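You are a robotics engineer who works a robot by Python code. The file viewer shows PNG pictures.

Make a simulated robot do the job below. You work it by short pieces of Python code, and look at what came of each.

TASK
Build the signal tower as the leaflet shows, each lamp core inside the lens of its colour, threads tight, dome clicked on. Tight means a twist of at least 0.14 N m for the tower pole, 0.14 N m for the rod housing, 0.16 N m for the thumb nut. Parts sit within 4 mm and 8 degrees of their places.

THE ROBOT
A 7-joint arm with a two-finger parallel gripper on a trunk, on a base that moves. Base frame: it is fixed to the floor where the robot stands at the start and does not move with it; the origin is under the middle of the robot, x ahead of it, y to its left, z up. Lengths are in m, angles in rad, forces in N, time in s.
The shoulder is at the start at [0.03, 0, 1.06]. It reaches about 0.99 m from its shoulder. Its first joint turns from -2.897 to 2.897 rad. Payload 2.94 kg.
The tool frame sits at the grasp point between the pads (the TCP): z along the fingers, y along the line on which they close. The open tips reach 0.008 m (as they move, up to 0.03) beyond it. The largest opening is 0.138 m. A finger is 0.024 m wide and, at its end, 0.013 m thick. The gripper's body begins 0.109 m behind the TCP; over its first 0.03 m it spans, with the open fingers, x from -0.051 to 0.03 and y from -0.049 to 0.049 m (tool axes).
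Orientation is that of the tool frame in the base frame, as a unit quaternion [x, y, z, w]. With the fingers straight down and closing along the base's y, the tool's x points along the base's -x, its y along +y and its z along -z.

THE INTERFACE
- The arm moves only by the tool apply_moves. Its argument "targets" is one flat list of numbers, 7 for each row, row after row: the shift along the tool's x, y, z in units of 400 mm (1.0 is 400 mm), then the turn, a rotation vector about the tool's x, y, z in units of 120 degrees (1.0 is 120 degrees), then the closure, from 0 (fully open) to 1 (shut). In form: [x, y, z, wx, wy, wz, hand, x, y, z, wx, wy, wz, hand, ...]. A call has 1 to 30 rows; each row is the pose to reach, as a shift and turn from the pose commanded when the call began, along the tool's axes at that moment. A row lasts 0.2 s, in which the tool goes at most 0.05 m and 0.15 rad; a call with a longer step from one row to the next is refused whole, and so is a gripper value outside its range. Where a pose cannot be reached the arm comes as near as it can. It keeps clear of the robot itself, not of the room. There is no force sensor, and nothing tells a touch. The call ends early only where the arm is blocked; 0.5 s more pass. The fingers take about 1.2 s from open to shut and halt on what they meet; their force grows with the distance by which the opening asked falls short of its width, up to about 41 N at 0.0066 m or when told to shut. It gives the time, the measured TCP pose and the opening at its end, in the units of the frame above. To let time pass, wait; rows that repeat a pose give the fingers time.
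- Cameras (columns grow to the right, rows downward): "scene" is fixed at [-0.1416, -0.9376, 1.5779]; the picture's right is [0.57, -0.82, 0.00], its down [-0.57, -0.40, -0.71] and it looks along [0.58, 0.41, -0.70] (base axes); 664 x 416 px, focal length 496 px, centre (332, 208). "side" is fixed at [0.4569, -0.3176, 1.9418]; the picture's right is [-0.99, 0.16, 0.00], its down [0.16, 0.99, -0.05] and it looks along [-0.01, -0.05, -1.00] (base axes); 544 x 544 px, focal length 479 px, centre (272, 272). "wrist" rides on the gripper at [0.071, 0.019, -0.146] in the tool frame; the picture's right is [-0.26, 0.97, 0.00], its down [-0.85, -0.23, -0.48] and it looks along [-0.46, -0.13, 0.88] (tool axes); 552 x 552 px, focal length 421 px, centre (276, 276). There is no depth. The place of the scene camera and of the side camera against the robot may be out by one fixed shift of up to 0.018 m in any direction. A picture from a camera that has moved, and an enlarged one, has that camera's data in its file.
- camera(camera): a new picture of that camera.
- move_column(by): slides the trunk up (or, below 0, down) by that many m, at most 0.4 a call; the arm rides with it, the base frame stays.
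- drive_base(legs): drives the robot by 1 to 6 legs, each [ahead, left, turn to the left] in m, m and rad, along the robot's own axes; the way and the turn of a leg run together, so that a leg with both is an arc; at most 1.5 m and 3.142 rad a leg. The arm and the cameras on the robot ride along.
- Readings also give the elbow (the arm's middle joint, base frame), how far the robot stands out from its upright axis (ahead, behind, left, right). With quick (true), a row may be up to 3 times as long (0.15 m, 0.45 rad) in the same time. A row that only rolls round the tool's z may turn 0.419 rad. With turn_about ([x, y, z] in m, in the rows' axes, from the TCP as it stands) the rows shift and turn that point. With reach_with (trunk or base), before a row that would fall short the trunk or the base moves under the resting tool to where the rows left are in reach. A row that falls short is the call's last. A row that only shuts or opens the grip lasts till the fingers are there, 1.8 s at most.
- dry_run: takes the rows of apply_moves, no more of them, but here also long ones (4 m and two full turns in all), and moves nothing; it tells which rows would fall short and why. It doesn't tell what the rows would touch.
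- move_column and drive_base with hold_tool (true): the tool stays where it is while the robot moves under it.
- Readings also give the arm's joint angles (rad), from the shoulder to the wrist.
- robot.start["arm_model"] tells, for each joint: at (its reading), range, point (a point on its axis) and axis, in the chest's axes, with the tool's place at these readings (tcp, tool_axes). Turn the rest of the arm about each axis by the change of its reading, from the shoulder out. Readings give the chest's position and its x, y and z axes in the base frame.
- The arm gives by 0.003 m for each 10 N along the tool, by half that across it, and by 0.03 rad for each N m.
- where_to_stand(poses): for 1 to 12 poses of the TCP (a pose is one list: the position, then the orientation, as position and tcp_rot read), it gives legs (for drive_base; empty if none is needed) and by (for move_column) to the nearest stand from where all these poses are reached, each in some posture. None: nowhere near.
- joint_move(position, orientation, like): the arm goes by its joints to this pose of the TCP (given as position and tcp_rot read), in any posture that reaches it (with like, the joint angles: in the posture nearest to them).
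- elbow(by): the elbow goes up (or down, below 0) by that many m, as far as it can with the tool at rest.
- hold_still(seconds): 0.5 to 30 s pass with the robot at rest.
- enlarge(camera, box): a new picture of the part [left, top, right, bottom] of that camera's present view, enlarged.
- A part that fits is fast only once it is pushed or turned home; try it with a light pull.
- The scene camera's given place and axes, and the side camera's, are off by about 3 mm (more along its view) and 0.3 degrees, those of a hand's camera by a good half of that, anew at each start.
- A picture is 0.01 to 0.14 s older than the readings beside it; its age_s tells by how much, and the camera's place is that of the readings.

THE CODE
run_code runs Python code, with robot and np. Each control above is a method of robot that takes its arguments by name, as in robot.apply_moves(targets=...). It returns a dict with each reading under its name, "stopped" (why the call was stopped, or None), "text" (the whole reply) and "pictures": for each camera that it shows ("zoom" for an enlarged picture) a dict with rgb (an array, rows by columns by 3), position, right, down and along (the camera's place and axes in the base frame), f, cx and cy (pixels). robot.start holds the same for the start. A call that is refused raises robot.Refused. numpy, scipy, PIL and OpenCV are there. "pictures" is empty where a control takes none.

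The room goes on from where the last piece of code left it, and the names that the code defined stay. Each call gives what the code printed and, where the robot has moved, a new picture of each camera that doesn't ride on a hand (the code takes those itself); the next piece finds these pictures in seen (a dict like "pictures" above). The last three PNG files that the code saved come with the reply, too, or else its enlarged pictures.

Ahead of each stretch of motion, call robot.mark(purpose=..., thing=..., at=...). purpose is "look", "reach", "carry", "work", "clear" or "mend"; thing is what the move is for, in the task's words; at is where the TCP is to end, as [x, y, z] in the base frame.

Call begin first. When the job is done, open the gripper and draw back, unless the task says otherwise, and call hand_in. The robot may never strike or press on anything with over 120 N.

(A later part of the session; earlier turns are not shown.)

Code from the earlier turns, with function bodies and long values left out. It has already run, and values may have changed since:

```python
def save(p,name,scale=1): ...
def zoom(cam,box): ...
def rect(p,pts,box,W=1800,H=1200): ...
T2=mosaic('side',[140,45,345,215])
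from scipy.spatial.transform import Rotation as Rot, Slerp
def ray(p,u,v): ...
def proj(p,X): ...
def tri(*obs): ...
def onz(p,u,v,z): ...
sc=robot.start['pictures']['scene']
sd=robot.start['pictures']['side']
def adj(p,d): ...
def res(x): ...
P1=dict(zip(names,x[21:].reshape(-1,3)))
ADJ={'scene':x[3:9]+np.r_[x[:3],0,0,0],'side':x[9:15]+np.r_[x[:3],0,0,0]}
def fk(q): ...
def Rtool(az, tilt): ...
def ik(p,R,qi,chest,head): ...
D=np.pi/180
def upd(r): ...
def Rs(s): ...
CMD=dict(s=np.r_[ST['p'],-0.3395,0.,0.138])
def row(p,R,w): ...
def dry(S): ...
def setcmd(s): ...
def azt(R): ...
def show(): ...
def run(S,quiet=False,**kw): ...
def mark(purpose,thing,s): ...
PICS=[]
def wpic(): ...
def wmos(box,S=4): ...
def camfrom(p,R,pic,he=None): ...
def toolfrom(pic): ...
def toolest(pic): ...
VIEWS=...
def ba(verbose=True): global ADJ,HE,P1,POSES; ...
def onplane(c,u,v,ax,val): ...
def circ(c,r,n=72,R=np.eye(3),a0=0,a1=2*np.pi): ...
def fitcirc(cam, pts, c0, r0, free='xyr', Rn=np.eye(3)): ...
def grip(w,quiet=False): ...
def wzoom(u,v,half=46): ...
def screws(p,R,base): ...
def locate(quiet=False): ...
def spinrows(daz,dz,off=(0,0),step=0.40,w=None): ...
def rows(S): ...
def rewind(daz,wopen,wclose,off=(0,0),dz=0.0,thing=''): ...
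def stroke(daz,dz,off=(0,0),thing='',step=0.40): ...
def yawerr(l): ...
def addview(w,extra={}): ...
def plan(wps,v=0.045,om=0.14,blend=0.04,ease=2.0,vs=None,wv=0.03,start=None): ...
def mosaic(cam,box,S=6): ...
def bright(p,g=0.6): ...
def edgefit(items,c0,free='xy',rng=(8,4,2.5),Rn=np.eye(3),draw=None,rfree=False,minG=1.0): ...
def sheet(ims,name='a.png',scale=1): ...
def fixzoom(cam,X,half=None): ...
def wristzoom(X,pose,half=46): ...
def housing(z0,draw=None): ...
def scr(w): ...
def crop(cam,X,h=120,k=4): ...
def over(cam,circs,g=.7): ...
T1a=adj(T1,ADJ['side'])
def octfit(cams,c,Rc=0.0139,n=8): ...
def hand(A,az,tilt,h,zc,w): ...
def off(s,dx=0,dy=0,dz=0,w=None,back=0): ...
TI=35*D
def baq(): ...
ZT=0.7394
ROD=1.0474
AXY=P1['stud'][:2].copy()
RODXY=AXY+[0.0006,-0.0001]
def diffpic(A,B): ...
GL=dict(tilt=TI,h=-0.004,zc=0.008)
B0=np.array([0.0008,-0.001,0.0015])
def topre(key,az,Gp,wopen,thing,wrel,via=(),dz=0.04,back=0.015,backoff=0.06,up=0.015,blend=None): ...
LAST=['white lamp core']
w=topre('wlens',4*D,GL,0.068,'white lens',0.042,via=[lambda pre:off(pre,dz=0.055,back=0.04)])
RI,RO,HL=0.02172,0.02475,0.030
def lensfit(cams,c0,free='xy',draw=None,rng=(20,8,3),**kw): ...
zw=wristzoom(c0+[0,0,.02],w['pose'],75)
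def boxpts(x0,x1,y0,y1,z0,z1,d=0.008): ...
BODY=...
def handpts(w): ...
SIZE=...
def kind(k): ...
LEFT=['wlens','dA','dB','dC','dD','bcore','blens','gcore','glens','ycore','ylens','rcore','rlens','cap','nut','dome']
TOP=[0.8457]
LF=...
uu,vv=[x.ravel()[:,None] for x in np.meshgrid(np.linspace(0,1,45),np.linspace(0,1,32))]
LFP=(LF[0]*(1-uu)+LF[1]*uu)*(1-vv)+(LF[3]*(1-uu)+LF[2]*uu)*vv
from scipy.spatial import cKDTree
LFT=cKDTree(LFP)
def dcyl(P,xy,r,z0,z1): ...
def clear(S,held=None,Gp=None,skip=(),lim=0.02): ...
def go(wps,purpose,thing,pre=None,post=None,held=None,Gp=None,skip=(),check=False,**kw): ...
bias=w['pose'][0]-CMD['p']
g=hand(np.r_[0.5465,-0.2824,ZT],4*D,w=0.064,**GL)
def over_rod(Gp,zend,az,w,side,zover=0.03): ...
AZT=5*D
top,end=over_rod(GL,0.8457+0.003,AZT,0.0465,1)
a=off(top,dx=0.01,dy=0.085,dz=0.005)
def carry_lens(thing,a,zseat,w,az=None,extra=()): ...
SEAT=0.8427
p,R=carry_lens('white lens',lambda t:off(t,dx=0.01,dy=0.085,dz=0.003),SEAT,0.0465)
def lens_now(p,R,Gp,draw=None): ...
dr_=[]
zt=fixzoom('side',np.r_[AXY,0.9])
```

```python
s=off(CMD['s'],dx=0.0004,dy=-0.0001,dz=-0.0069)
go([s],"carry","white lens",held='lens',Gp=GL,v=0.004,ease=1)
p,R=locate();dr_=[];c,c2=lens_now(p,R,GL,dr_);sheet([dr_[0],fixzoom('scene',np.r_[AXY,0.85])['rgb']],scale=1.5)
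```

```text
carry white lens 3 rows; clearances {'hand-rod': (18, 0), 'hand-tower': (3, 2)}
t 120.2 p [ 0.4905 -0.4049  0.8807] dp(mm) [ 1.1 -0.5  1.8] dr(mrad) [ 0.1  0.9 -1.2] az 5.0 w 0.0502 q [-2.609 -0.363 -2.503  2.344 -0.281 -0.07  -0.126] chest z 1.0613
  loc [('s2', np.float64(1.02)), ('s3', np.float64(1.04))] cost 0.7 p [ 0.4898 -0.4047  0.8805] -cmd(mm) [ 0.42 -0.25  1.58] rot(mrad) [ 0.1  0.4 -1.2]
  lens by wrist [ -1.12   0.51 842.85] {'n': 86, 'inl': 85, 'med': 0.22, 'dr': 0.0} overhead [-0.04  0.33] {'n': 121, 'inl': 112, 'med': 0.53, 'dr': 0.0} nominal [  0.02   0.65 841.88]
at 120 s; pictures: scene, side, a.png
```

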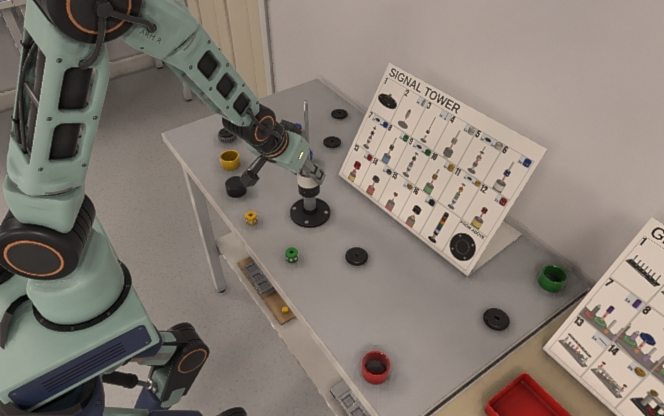

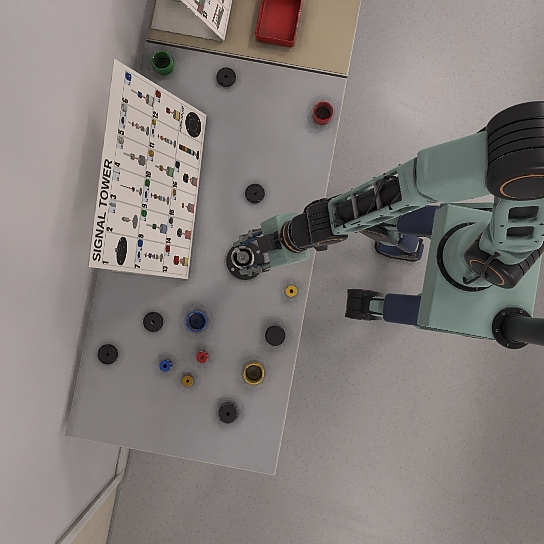

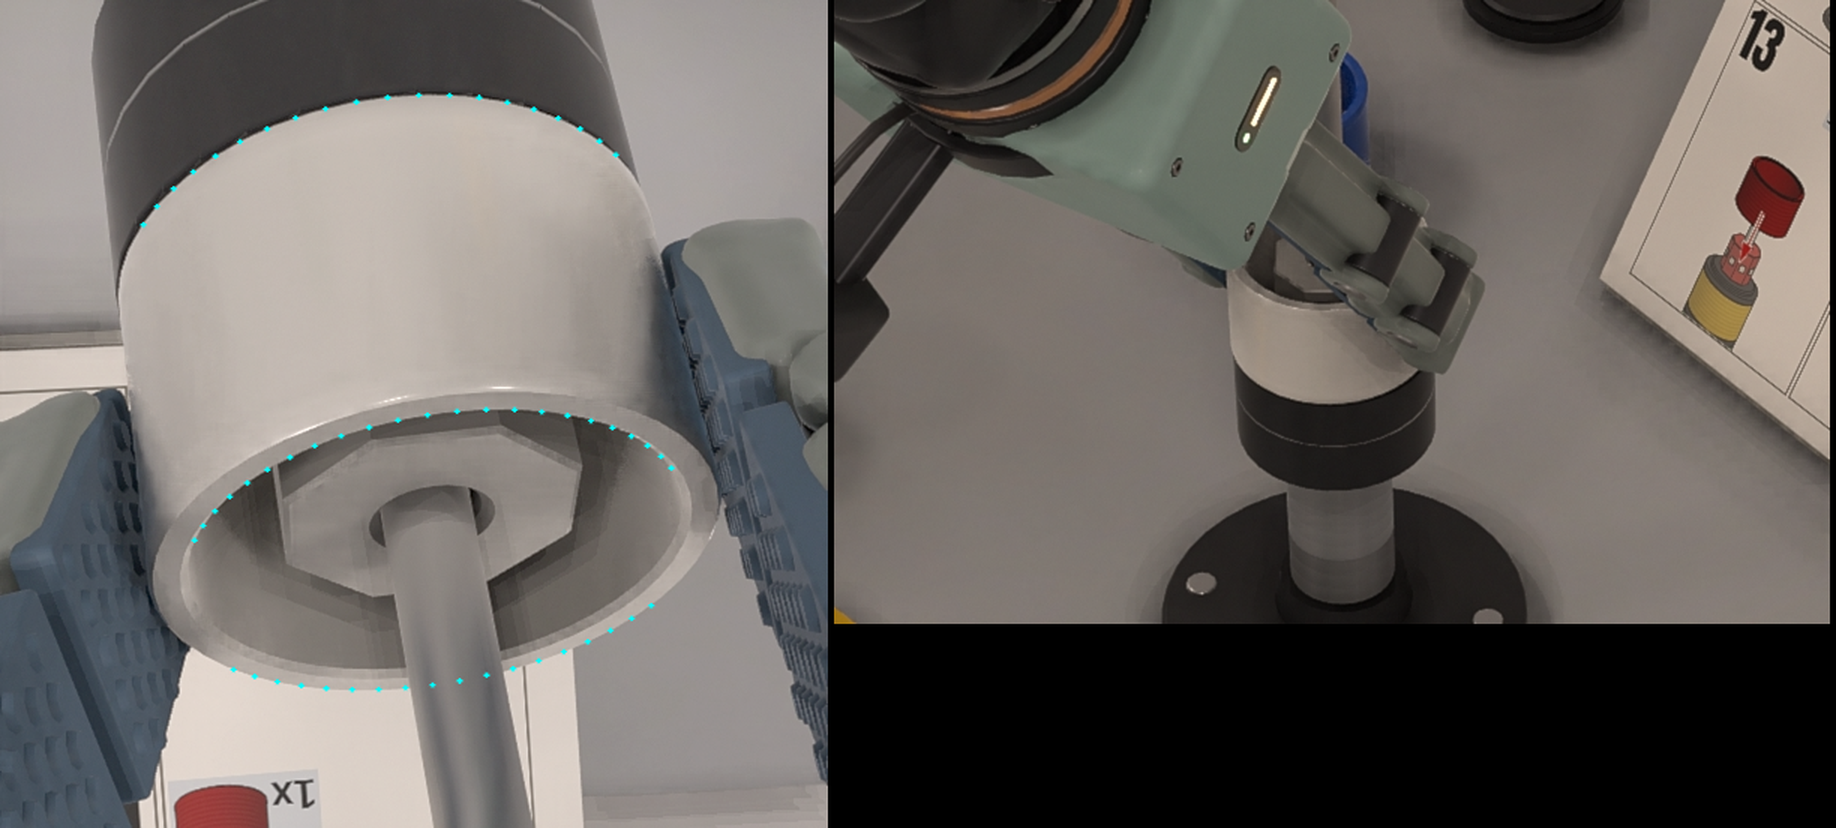

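```python
TOP[0]=0.872
GD=dict(tilt=TI,h=-0.0065,zc=0.002)
def topre(key,az,Gp,wopen,thing,wrel,via=(),dz=0.04,back=0.015,backoff=0.06,up=0.015,blend=None,check=False):
    g=hand(np.r_[P1[key][:2],ZT],az,w=wopen,**Gp);g[:3]-=B0;pre=off(g,dz=dz,back=back)
    s0=off(CMD['s'],w=wrel);a=off(s0,dz=up,back=backoff)
    wps=[a]+[v(pre) if callable(v) else v for v in via]+[pre]
    kw=dict(vs=[0.03]+[0.045]*(len(wps)-2)+[0.035 if via else 0.045],blend=blend or [0.02]+[0.08]*len(via))
    go(wps,"reach",thing,pre=[s0],check=True,**kw)
    if check:return
    mark("clear",LAST[0],s0);run([s0],quiet=True)
    S=plan(wps,**kw);mark("reach",thing,S[-1]);run(S)
    LAST[0]=thing
    locate();return PICS[-1]
w=topre('dC',-25*D,GD,0.068,'divider disc',0.066,via=[lambda pre:off(pre,dz=0.06,back=0.02,dy=0.03)])
c0=np.r_[P1['dC'][:2],ZT];zw=wristzoom(c0+[0,0,.005],w['pose'],60)
sheet([over(crop(zw,c0+[0,0,.005],275,2),[(c0+[0,0,.01],0.0203),(c0+[0,0,.01],0.0056),(c0+[0,0,.007],0.025),(c0+[0,0,.003],0.025)],.5),w['rgb']])
```

```text
reach divider disc 11 rows; clearances {'hand-tower': (1, 0)}
t 123.1 p [ 0.4297 -0.5586  0.8118] dp(mm) [ 1.4 -1.4  1.3] dr(mrad) [ 1.2 -3.1  1.6] az -25.0 w 0.0682 q [-2.339 -0.586 -2.503  2.389  0.497 -0.398 -0.78 ] chest z 1.0613
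  loc [] cost 0.0 p [ 0.4291 -0.5589  0.8119] -cmd(mm) [ 0.84 -1.64  1.38] rot(mrad) [ 2.5 -2.5  2.3]
at 123 s; pictures: scene, side, a.png
```

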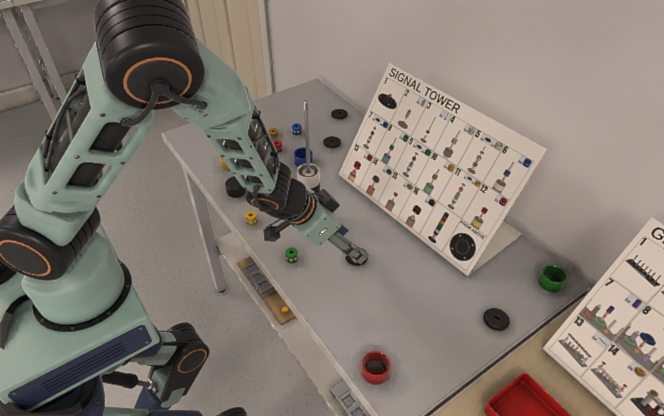

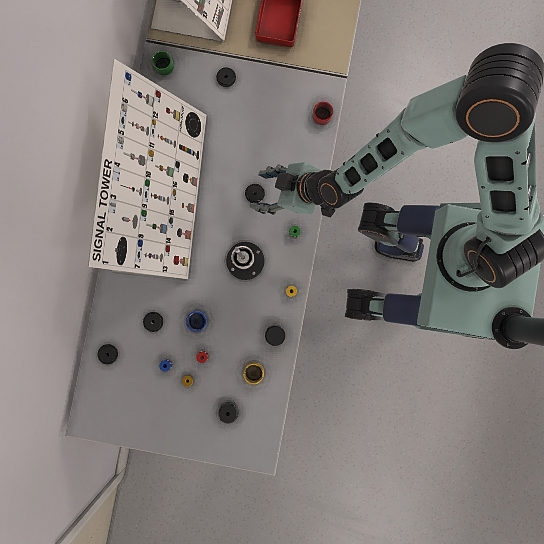

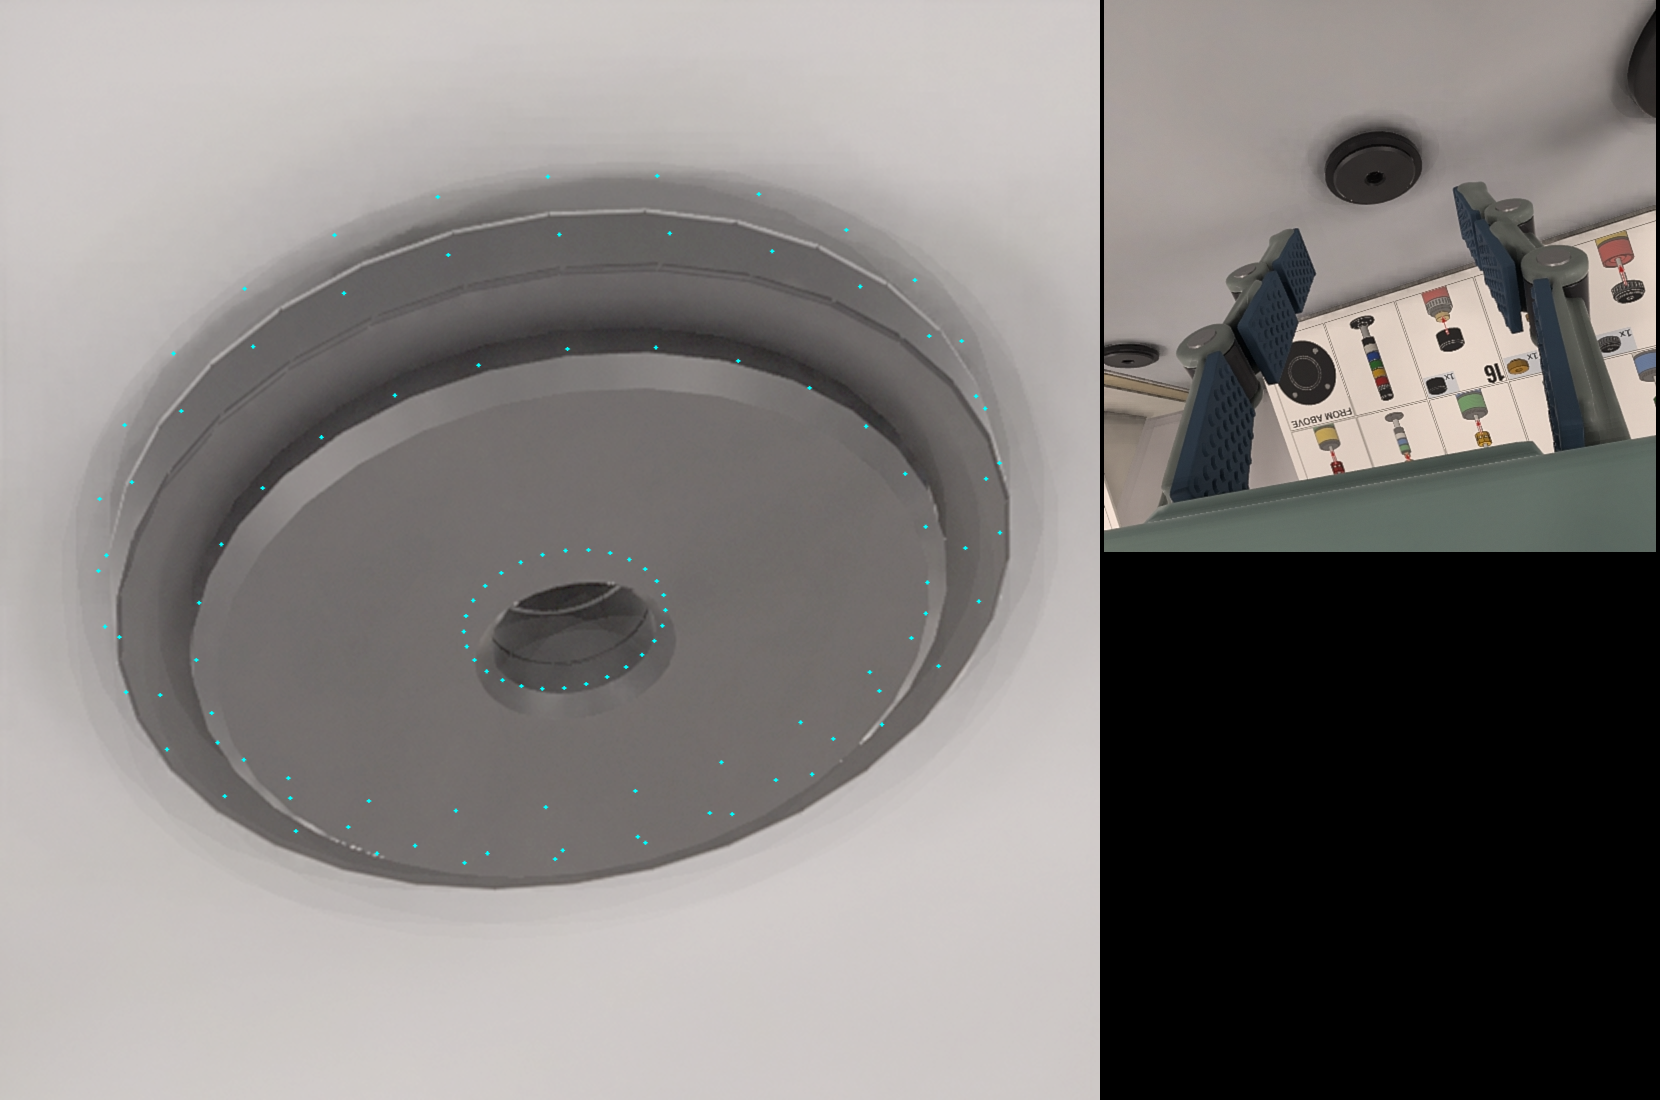

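```python
def featview(w,feats):
    # feats: name -> (zoom cam, u, v)
    return {k:tuple((np.array([u,v])-[z['cx'],z['cy']])/z['f']*w['f']*4+[w['cx']*4,w['cy']*4]) for k,(z,u,v) in feats.items()}
DISC=[(0.0100,0.0201,-70,70,0),(0.0068,0.0249,100,260,0),(0.0033,0.0249,-60,60,0),(0.0092,0.0045,-80,80,0)]
dr_=[];cz,i=edgefit([(zw,DISC[1:2])],c0+[0.0022,-0.0012,0],'xy',rng=(8,4),minG=3);print(cz,i)
cc=crop(zw,c0+[0,0,.005],275,2)
print('spigot top',fitcirc(cc,[(221,660),(640,388),(930,590),(500,872),(400,433),(860,740),(800,414)],c0+[0,0,.01],0.02))
print('rim top',fitcirc(cc,[(118,620),(660,266),(1008,540),(495,888),(375,323),(870,770),(832,300),(270,843)],c0+[0,0,.007],0.025))
print('hole chamfer',fitcirc(cc,[(474,660),(676,638),(565,717),(650,688)],c0+[0,0,.01],0.0056))
for k in ['dA','dB','dC','dD']:
    cam=T1a if k in('dA','dB') else adj(T2,ADJ['side'])
    print(k,edgefit([(cam,[(0.0068,0.025,90,270,1),(0.0033,0.025,-90,90,1)])],np.r_[P1[k][:2],ZT],'xy',rng=(3,2),rfree=True),P1[k])
zd=wristzoom(P1['dD'],w['pose']);sheet([over(crop(zd,P1['dD'],275,2),[(P1['dD'],0.0056),(P1['dD'],0.02)],.5)])
print([(PICS.index(x) if False else i,len(x.get('obs',[]))) for i,x in enumerate(PICS)][-8:])
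```

```text
[ 0.4546 -0.5703  0.7394] {'n': 40, 'inl': 34, 'med': 0.39, 'dr': 0.0}
spigot top (array([ 0.4541, -0.5697,  0.7494]), np.float64(0.01990320976254253), np.float64(0.00029271178653821756))
rim top (array([ 0.4542, -0.5699,  0.7464]), np.float64(0.02512836471314763), np.float64(0.000193648141221716))
hole chamfer (array([ 0.4542, -0.5699,  0.7494]), np.float64(0.005681979124218275), np.float64(8.57819515555202e-05))
dA (array([ 0.8759, -0.2288,  0.7394]), {'n': 90, 'inl': 90, 'med': 0.2, 'dr': np.float64(-0.11)}) [ 0.8755 -0.2286  0.7493]
dB (array([ 0.7527, -0.2902,  0.7394]), {'n': 90, 'inl': 89, 'med': 0.19, 'dr': np.float64(-0.12)}) [ 0.7522 -0.2901  0.7493]
dC (array([ 0.4522, -0.5687,  0.7394]), {'n': 90, 'inl': 90, 'med': 0.19, 'dr': np.float64(-0.1)}) [ 0.4518 -0.5688  0.7493]
dD (array([ 0.4777, -0.8764,  0.7394]), {'n': 90, 'inl': 90, 'med': 0.04, 'dr': np.float64(-0.06)}) [ 0.4776 -0.8765  0.7493]
[(24, 0), (25, 0), (26, 0), (27, 4), (28, 0), (29, 2), (30, 2), (31, 0)]
at 123 s; pictures: a.png
```

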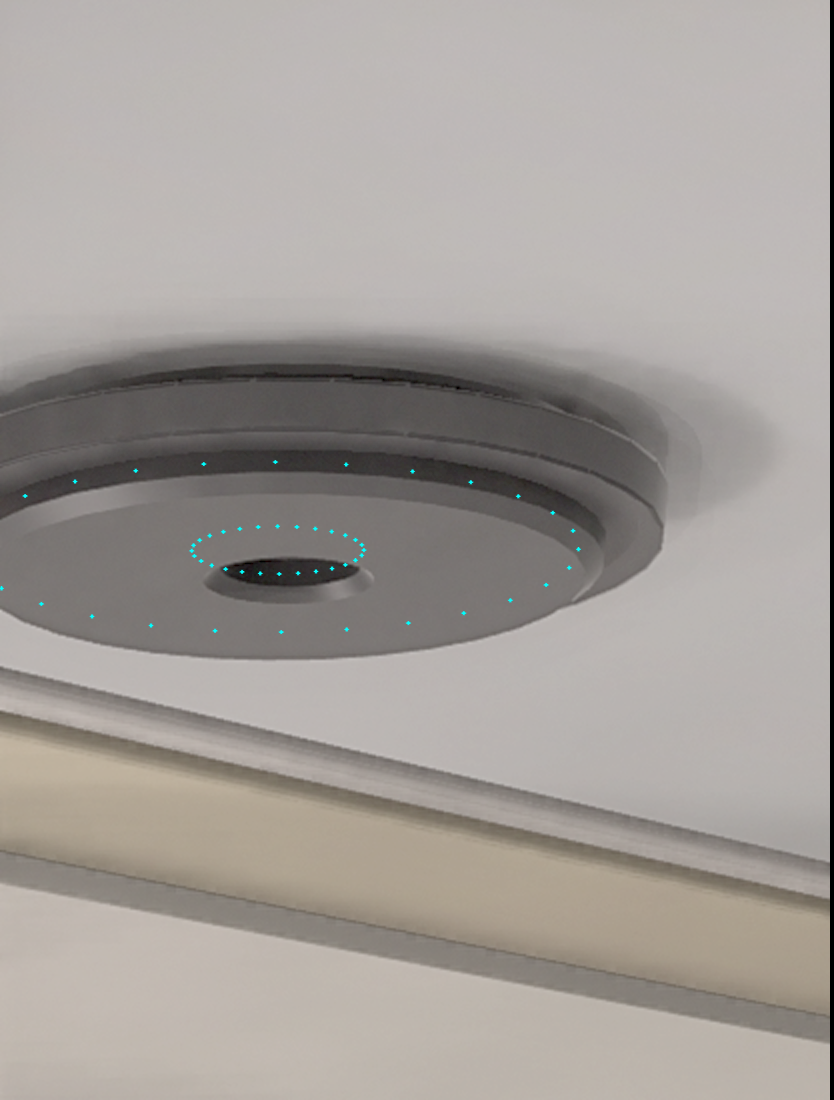

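```python
cd=crop(zd,P1['dD'],275,2)
uvC=proj(cc,[0.45417,-0.56985,0.7494])
addview(w,featview(w,{'dC':(cc,*uvC),'dD':(cd,289,578)}));addview(PICS[29]);addview(PICS[30])
baq()
for k in (-3,-2,-1):
    v=VIEWS[k][0];p,R=POSES[k];print('tool-cmd',p-v['cmd'][:3],Rot.from_matrix(R@Rs(v['cmd']).T).as_rotvec())
p,R=POSES[-3];cc2=camfrom(p,R,cc,HE)
print('rim top',fitcirc(cc2,[(118,620),(660,266),(1008,540),(495,888),(375,323),(870,770),(832,300),(270,843)],P1['dC']-[0,0,.003],0.025))
print('rim top',fitcirc(cc2,[(118,620),(660,266),(1008,540),(495,888),(375,323),(870,770),(832,300),(270,843)],P1['dC']-[0,0,.003],0.025,'xyz'))
```

```text
cost 53.66254601293289 444 HE [-0.0013 -0.0003  0.0003  0.0027 -0.0016  0.0001] [0.0003 0.0003 0.0006 0.0009 0.001  0.001 ] tip 0.027223663521609084 0.001068312053271086
wcore [ 0.5203 -0.001   0.7628] [0.0005 0.0005 0.0007]
dA [ 0.8754 -0.2287  0.7501] [0.0007 0.0006 0.0007]
wlens [ 0.5462 -0.2823  0.77  ] [0.0003 0.0003 0.0007]
stud [ 0.5024 -0.4043  0.774 ] [0.0002 0.0002 0.0007]
dC [ 0.4519 -0.5689  0.7501] [0.0004 0.0003 0.0007]
rodtop [ 0.4373 -0.744   0.975 ] [0.0004 0.0004 0.0008]
glens [ 0.6305 -0.9328  0.7701] [0.0007 0.0007 0.0007]
tool-cmd [ 0.0002 -0.0017  0.0005] [ 0.0036 -0.002   0.0021]
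tool-cmd [ 0.0007 -0.0007  0.0007] [-0.0003  0.0017 -0.0002]
tool-cmd [ 0.0008 -0.0005  0.0017] [ 0.0002  0.0002 -0.0013]
rim top (array([ 0.4521, -0.569 ,  0.7471]), np.float64(0.024888632334227893), np.float64(0.00017471638513291698))
rim top (array([ 0.4527, -0.5694,  0.7465]), 0.025, np.float64(0.000176016240578402))
at 123 s; pictures: none, as the robot has not moved
```

```python
ZT=0.7401;ROD=1.0481;TIP=0.028;TOP[0]=0.8727
G=dict(tilt=TI,h=-0.0046,zc=0.0058);GL=dict(tilt=TI,h=-0.0046,zc=0.0088)
GD=dict(tilt=TI,h=-0.007,zc=0.0018)
bias=p-CMD['p']
g=hand(np.r_[0.4521,-0.569,ZT],CMD['s'][3],w=0.064,**GD);g[:3]-=bias
go([off(g,dz=0.008),g],"reach","divider disc",vs=[0.02,0.006],blend=0.006,post=[off(g,w=0.046)],skip=['dC'])
p,R=locate();zw=wristzoom(np.r_[0.4521,-0.569,ZT+0.005],(p,R),85);Dg=zw
sheet([bright(zw)['rgb'],bright(fixzoom('scene',P1['dC']))['rgb']],scale=1.6)
```

```text
reach divider disc 7 rows; clearances {'hand-table': (1, 5)}
t 125.3 p [ 0.4449 -0.5644  0.7727] dp(mm) [ 1.2 -1.   1.4] dr(mrad) [ 1.2 -3.1  1.6] az -25.0 w 0.05 q [-2.244 -0.813 -2.384  2.321  0.611 -0.546 -1.021] chest z 1.0611
  loc [] cost 0.0 p [ 0.445  -0.5646  0.773 ] -cmd(mm) [ 1.32 -1.16  1.7 ] rot(mrad) [ 1.2 -2.2  1.5]
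at 125 s; pictures: scene, side, a.png
```

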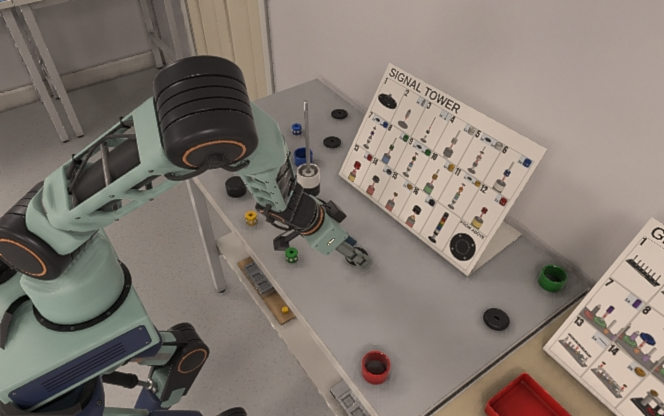

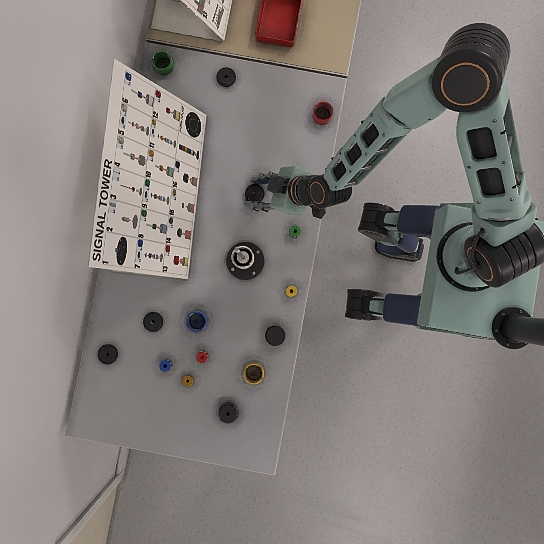

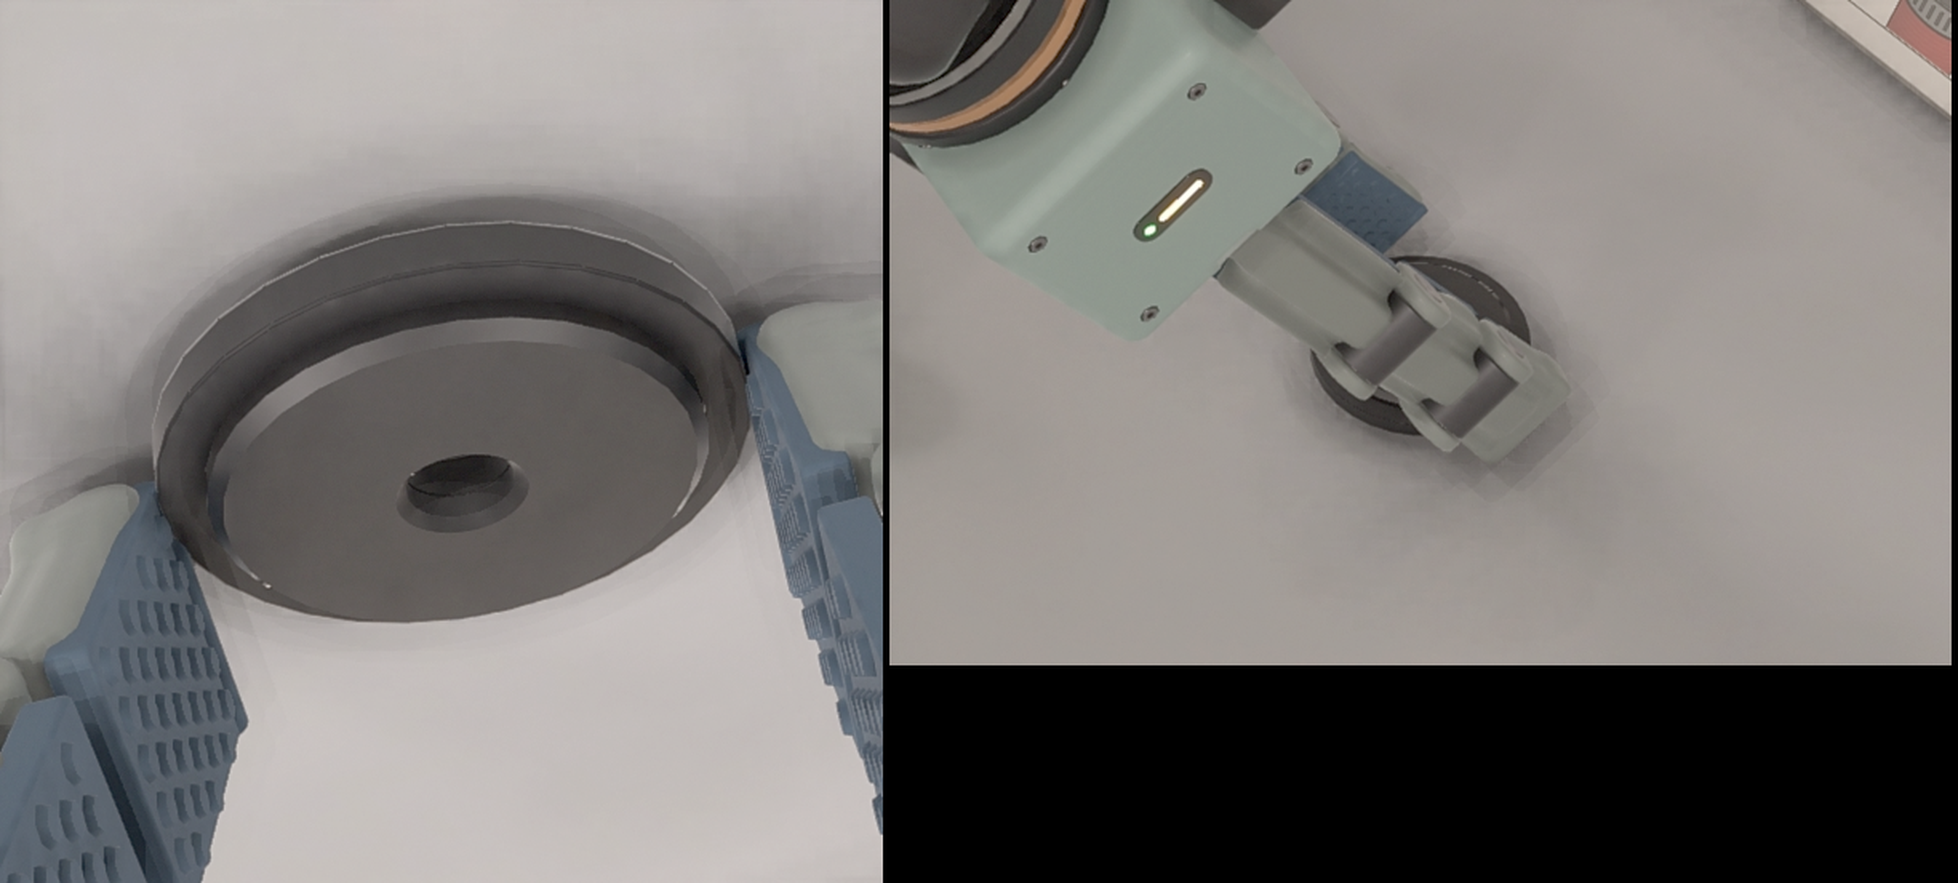

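```python
DISC=[(0.0100,0.0197,-70,70,0),(0.0068,0.0248,110,250,0),(0.0032,0.0249,-60,60,0),(0.0092,0.0045,-70,70,0)]
c0=np.r_[0.4521,-0.569,ZT]
cA,i=edgefit([(zw,DISC[1:3])],c0,'xy',rng=(14,6,3),minG=3);dr_=[];cB,i2=edgefit([(zw,DISC[1:3])],cA,'xyz',rng=(4,3),minG=3,draw=dr_);print(cA,i,cB,i2)
e=np.array([np.cos(CMD['s'][3]),np.sin(CMD['s'][3]),0]);ey=np.array([-e[1],e[0],0])
for c_ in (cA,cB):
  for uv,sg in [((153/1.6,483/1.6),-1),((745/1.6,328/1.6),1),((247/1.6,720/1.6),-1)]:
    o,d=ray(zw,*uv);X=o+d*((sg*0.025-(o-p)@R[:,1])/(d@R[:,1]));print('corner rel. disc foot: along %.1f up %.1f'%((X-c_)@e*1e3,(X-c_)[2]*1e3),R.T@(X-p))
sheet(dr_,scale=2)
```

```text
[ 0.4534 -0.5687  0.7401] {'n': 63, 'inl': 54, 'med': 0.76, 'dr': 0.0} [ 0.4528 -0.5683  0.7407] {'n': 64, 'inl': 62, 'med': 0.26, 'dr': 0.0}
corner rel. disc foot: along -5.2 up 4.7 [ 0.0128 -0.025   0.0253]
corner rel. disc foot: along -13.9 up 11.1 [0.0162 0.025  0.0153]
corner rel. disc foot: along 16.3 up 16.6 [-0.0117 -0.025   0.028 ]
corner rel. disc foot: along -4.5 up 4.1 [ 0.0128 -0.025   0.0253]
corner rel. disc foot: along -13.1 up 10.5 [0.0162 0.025  0.0153]
corner rel. disc foot: along 17.1 up 16.0 [-0.0117 -0.025   0.028 ]
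at 125 s; pictures: a.png
```

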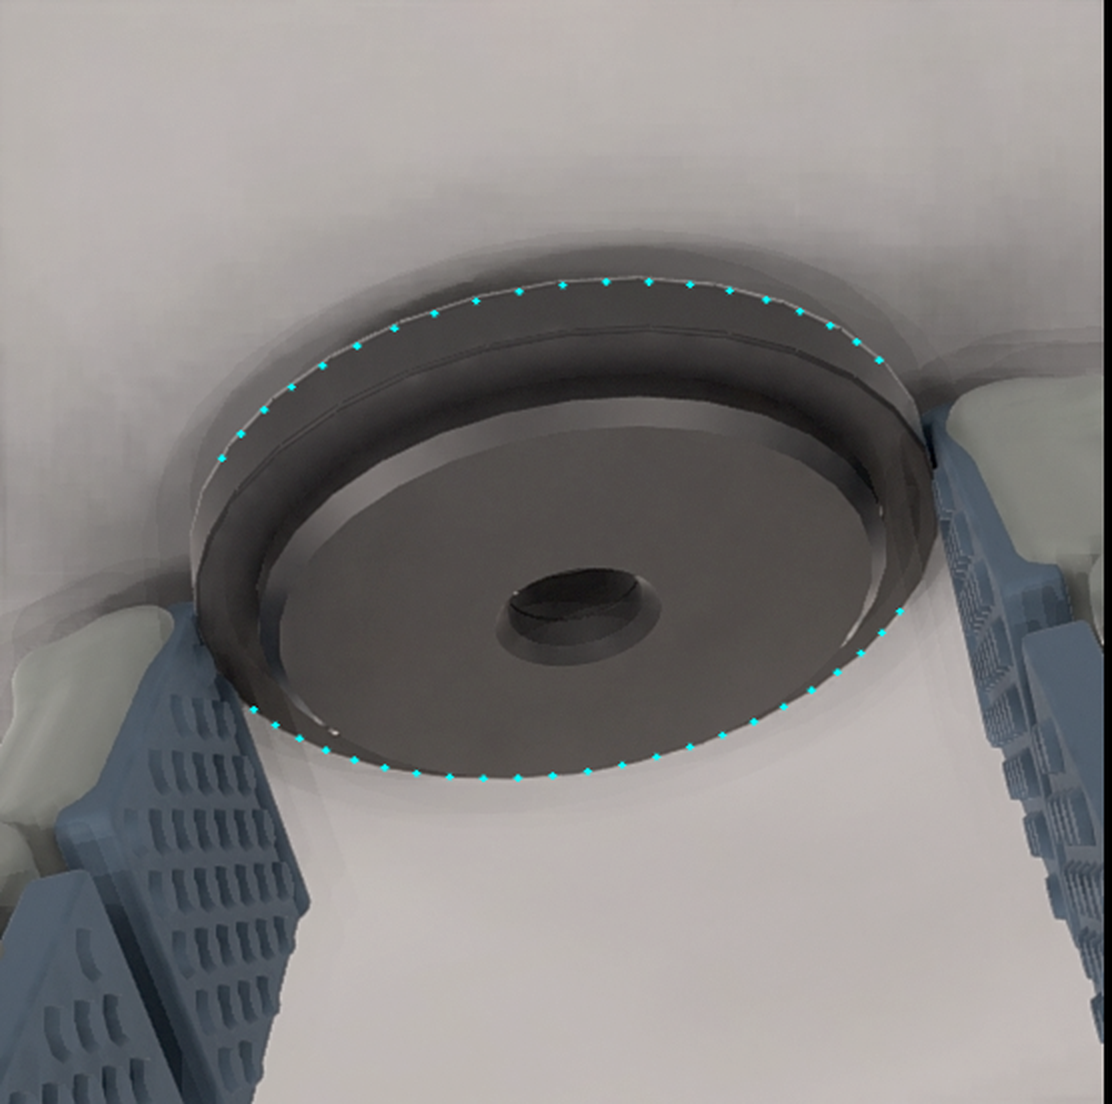

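```python
LEFT.remove('dC');AZT=-10*D
BT=np.array([0.0006,-0.0014,0.0022])
def to_hover(thing,knd,Gp,side,via=(),gap=0.007,az=None):
    hv=hand(np.r_[AXY,ROD+gap],AZT if az is None else az,w=CMD['s'][5],**Gp);hv[:3]-=BT
    a=off(CMD['s'],dz=0.05);b=off(hv,dy=0.075*side,dz=0.024,back=0.005);c=off(hv,dz=0.014)
    go([a]+list(via)+[b,c,hv],"carry",thing,held=knd,Gp=Gp,vs=[0.03]+[0.045]*(len(via)+1)+[0.03,0.012],blend=[0.04]+[0.08]*len(via)+[0.05,0.012])
    w=wpic();w['pose']=toolest(w);return w['pose']
def nominal(p,Gp):return p-hand(np.zeros(3),CMD['s'][3],w=0,**Gp)[:3]
p,R=to_hover('divider disc','disc',GD,-1)
def disc_now(p,R,Gp,draw=None,ref=None):
    A=nominal(p,Gp);zw=wristzoom(A+[0,0,.005],(p,R),85);zt=fixzoom('side',A+[0,0,.01])
    c,i=edgefit([(zw,DISC[1:3])],A,'xy',rng=(16,6,3),minG=3);c,i=edgefit([(zw,DISC[1:3])],c,'xyz',rng=(4,3),minG=3,draw=draw)
    zc_=crop(zt,A+[0,0,.01],110,3)
    c2,i2=edgefit([(zc_,[(0.0068,0.0249,100,260,0),(0.0032,0.0249,-80,80,0),(0.0095,0.0046,0,356,0)])],A,'xy',rng=(14,7,4),minG=1.5,draw=draw)
    print('  disc by wrist',((c-np.r_[RODXY,0])*1e3).round(2),i,'overhead',((c2[:2]-RODXY)*1e3).round(2),i2,'nominal',((A-np.r_[RODXY,0])*1e3).round(2));return c,c2,zt
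dr_=[];c,c2,zt=disc_now(p,R,GD,dr_)
dr_.append(over(crop(zt,np.r_[RODXY,ROD],40,8),[(np.r_[RODXY,ROD],0.0029)],.5));sheet(dr_)
```

```text
carry divider disc 15 rows; clearances {'hand-rod': (19, 14), 'hand-table': (3, 0)}
t 128.8 p [ 0.4935 -0.4016  1.0857] dp(mm) [ 0.7 -0.4  1.2] dr(mrad) [ 4.5 -3.2 -0.3] az -10.0 w 0.05 q [-1.625 -0.396 -1.185  2.098  2.363 -0.695 -2.463] chest z 1.0611
  disc by wrist [  -1.49    0.96 1053.89] {'n': 65, 'inl': 59, 'med': 0.28, 'dr': 0.0} overhead [-0.47  1.47] {'n': 147, 'inl': 114, 'med': 0.52, 'dr': 0.0} nominal [  -0.37    0.63 1054.12]
at 129 s; pictures: scene, side, a.png
```

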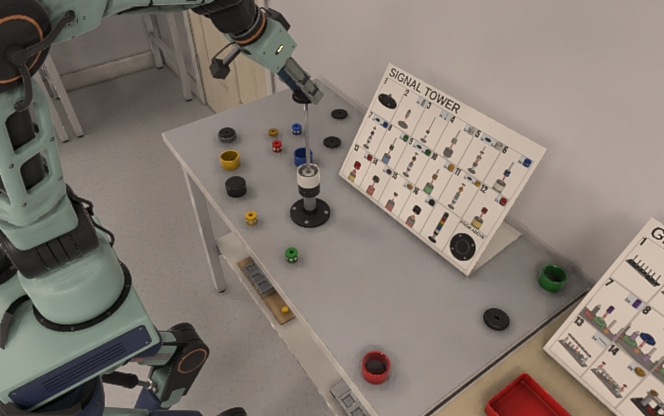

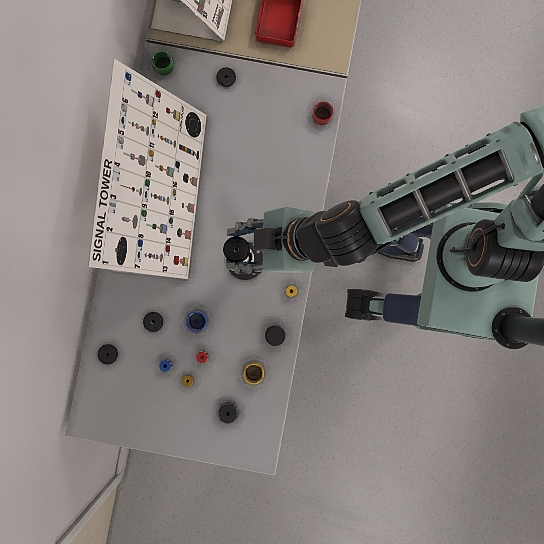

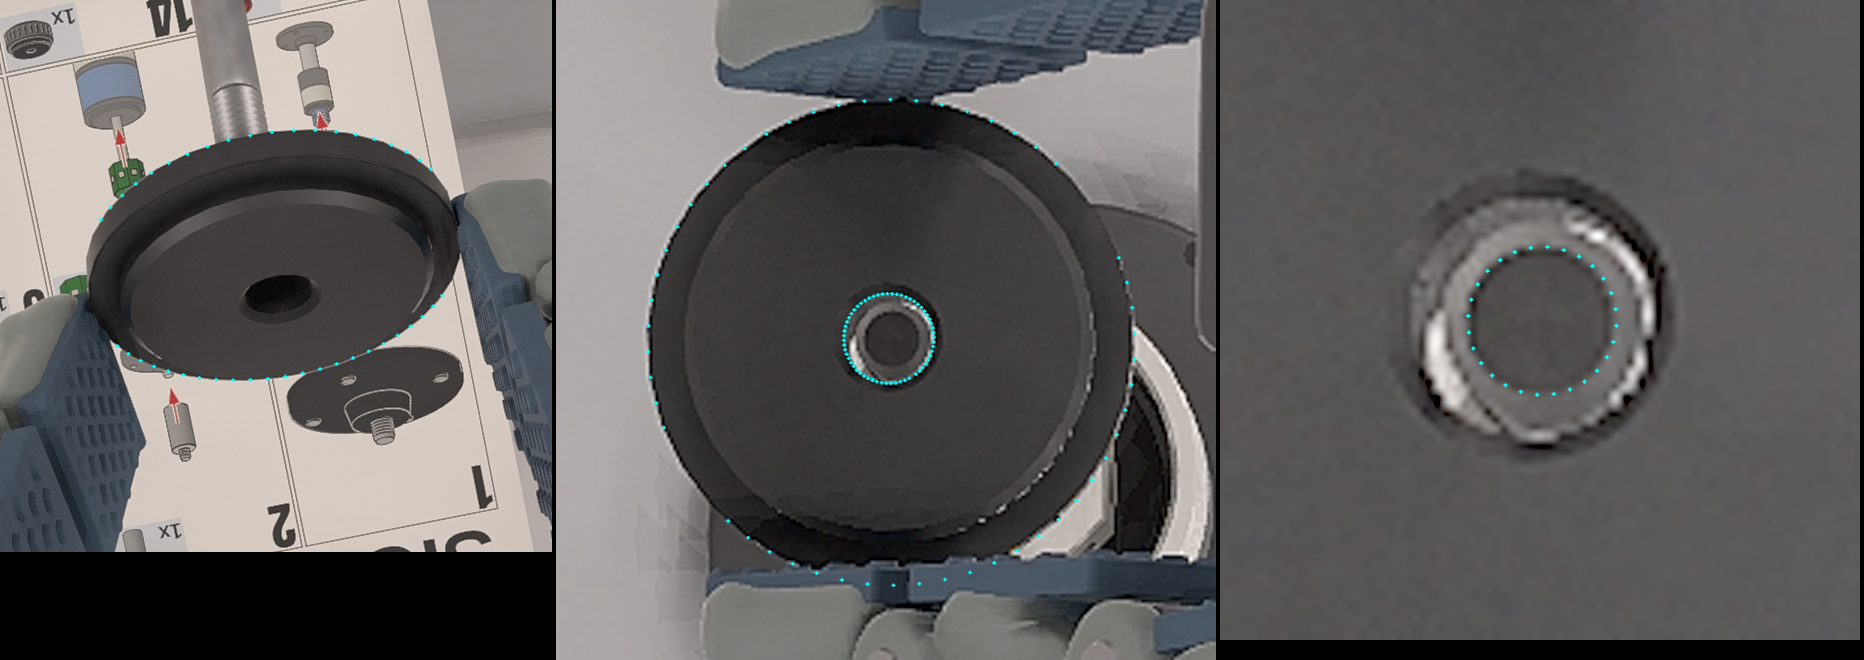

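```python
def thread_down(thing,knd,Gp,dxy,zfoot_now,zseat,press=0.001,entry=0.016):
    s1=off(CMD['s'],dx=-dxy[0],dy=-dxy[1],dz=-0.003);s2=off(s1,dz=-entry)
    end=hand(np.r_[AXY,zseat],CMD['s'][3],w=CMD['s'][5],**Gp);end[2]-=0.0012+press;end[:2]=s1[:2]
    if s2[2]-end[2]>0.02:wps=[s1,s2,off(end,dz=0.012),end];vs=[0.003,0.008,0.028,0.007]
    else:wps=[s1,end];vs=[0.003,0.007]
    go(wps,"carry",thing,held=knd,Gp=Gp,vs=vs,blend=[0.001]+[0.006]*(len(wps)-2),ease=1.0)
    return locate()
p,R=thread_down('divider disc','disc',GD,c2[:2]-RODXY,c[2],0.8697)
dr_=[];c,c2,zt=disc_now(p,R,GD,dr_);sheet([dr_[0],fixzoom('scene',np.r_[AXY,0.87])['rgb']],scale=1.5)
```

```text
carry divider disc 12 rows; clearances {'hand-rod': (19, 0), 'hand-tower': (-2, 11)}
Traceback (most recent call last):
  File "code58", line 9, in <module>
    p,R=thread_down('divider disc','disc',GD,c2[:2]-RODXY,c[2],0.8697)
        ~~~~~~~~~~~^^^^^^^^^^^^^^^^^^^^^^^^^^^^^^^^^^^^^^^^^^^^^^^^^^^
  File "code58", line 7, in thread_down
    go(wps,"carry",thing,held=knd,Gp=Gp,vs=vs,blend=[0.001]+[0.006]*(len(wps)-2),ease=1.0)
    ~~^^^^^^^^^^^^^^^^^^^^^^^^^^^^^^^^^^^^^^^^^^^^^^^^^^^^^^^^^^^^^^^^^^^^^^^^^^^^^^^^^^^^
  File "code48", line 46, in go
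    if any(d<(0 if k in('hand-table','hand-tower') else 5) for k,(d,i) in cl.items()):raise RuntimeError('clearance')
                                                                                      ^^^^^^^^^^^^^^^^^^^^^^^^^^^^^^^
RuntimeError: clearance
at 129 s; pictures: scene, side
```

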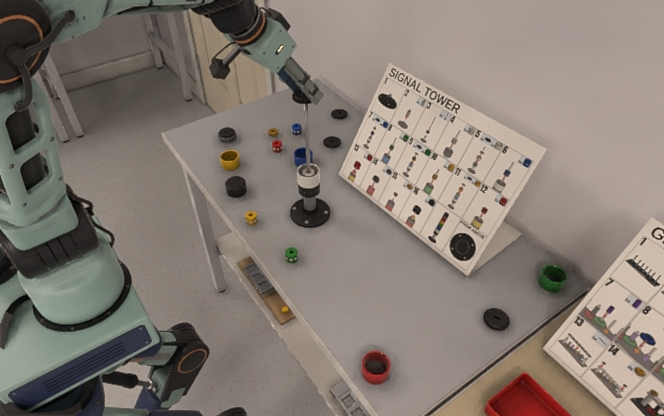

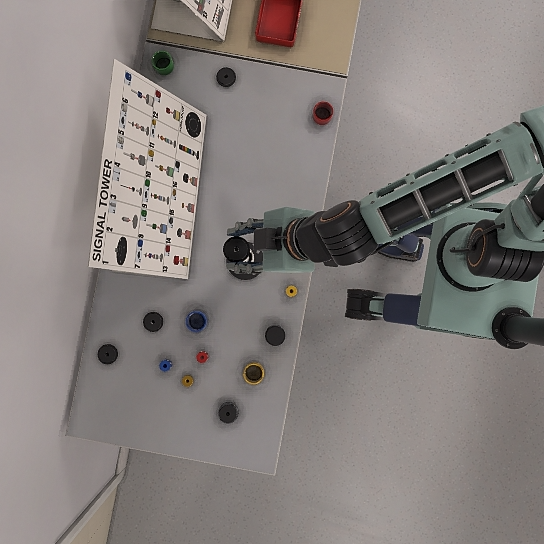

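```python
_hp=handpts
HELDW=[0]
def handpts(w):return _hp(max(w,HELDW[0]))
_clear=clear
def clear(S,held=None,Gp=None,skip=(),lim=0.02):
    HELDW[0]=0 if held is None else 2*SIZE[held][0]+(0.003 if SIZE[held][0]>0.02 else -0.002)
    return _clear(S,held,Gp,skip,lim)
p,R=thread_down('divider disc','disc',GD,c2[:2]-RODXY,c[2],0.8697)
dr_=[];c,c2,zt=disc_now(p,R,GD,dr_);sheet([dr_[0],fixzoom('scene',np.r_[AXY,0.87])['rgb']],scale=1.5)
```

```text
carry divider disc 12 rows; clearances {'hand-tower': (2, 11)}
t 131.6 p [ 0.4947 -0.4037  0.9023] dp(mm) [ 1.4 -1.   3.2] dr(mrad) [ 2. -3.  1.] az -10.0 w 0.05 q [-2.4   -0.414 -2.115  2.349  1.332 -0.34  -1.459] chest z 1.0613
  loc [('s1', np.float64(1.03)), ('s3', np.float64(1.04))] cost 0.1 p [ 0.494  -0.4029  0.9023] -cmd(mm) [ 0.65 -0.16  3.16] rot(mrad) [ 1.4 -3.1  1.1]
  disc by wrist [ -0.75  -0.06 870.05] {'n': 60, 'inl': 59, 'med': 0.28, 'dr': 0.0} overhead [-0.42  0.  ] {'n': 124, 'inl': 90, 'med': 0.7, 'dr': 0.0} nominal [ -0.08  -0.14 870.66]
at 132 s; pictures: scene, side, a.png
```

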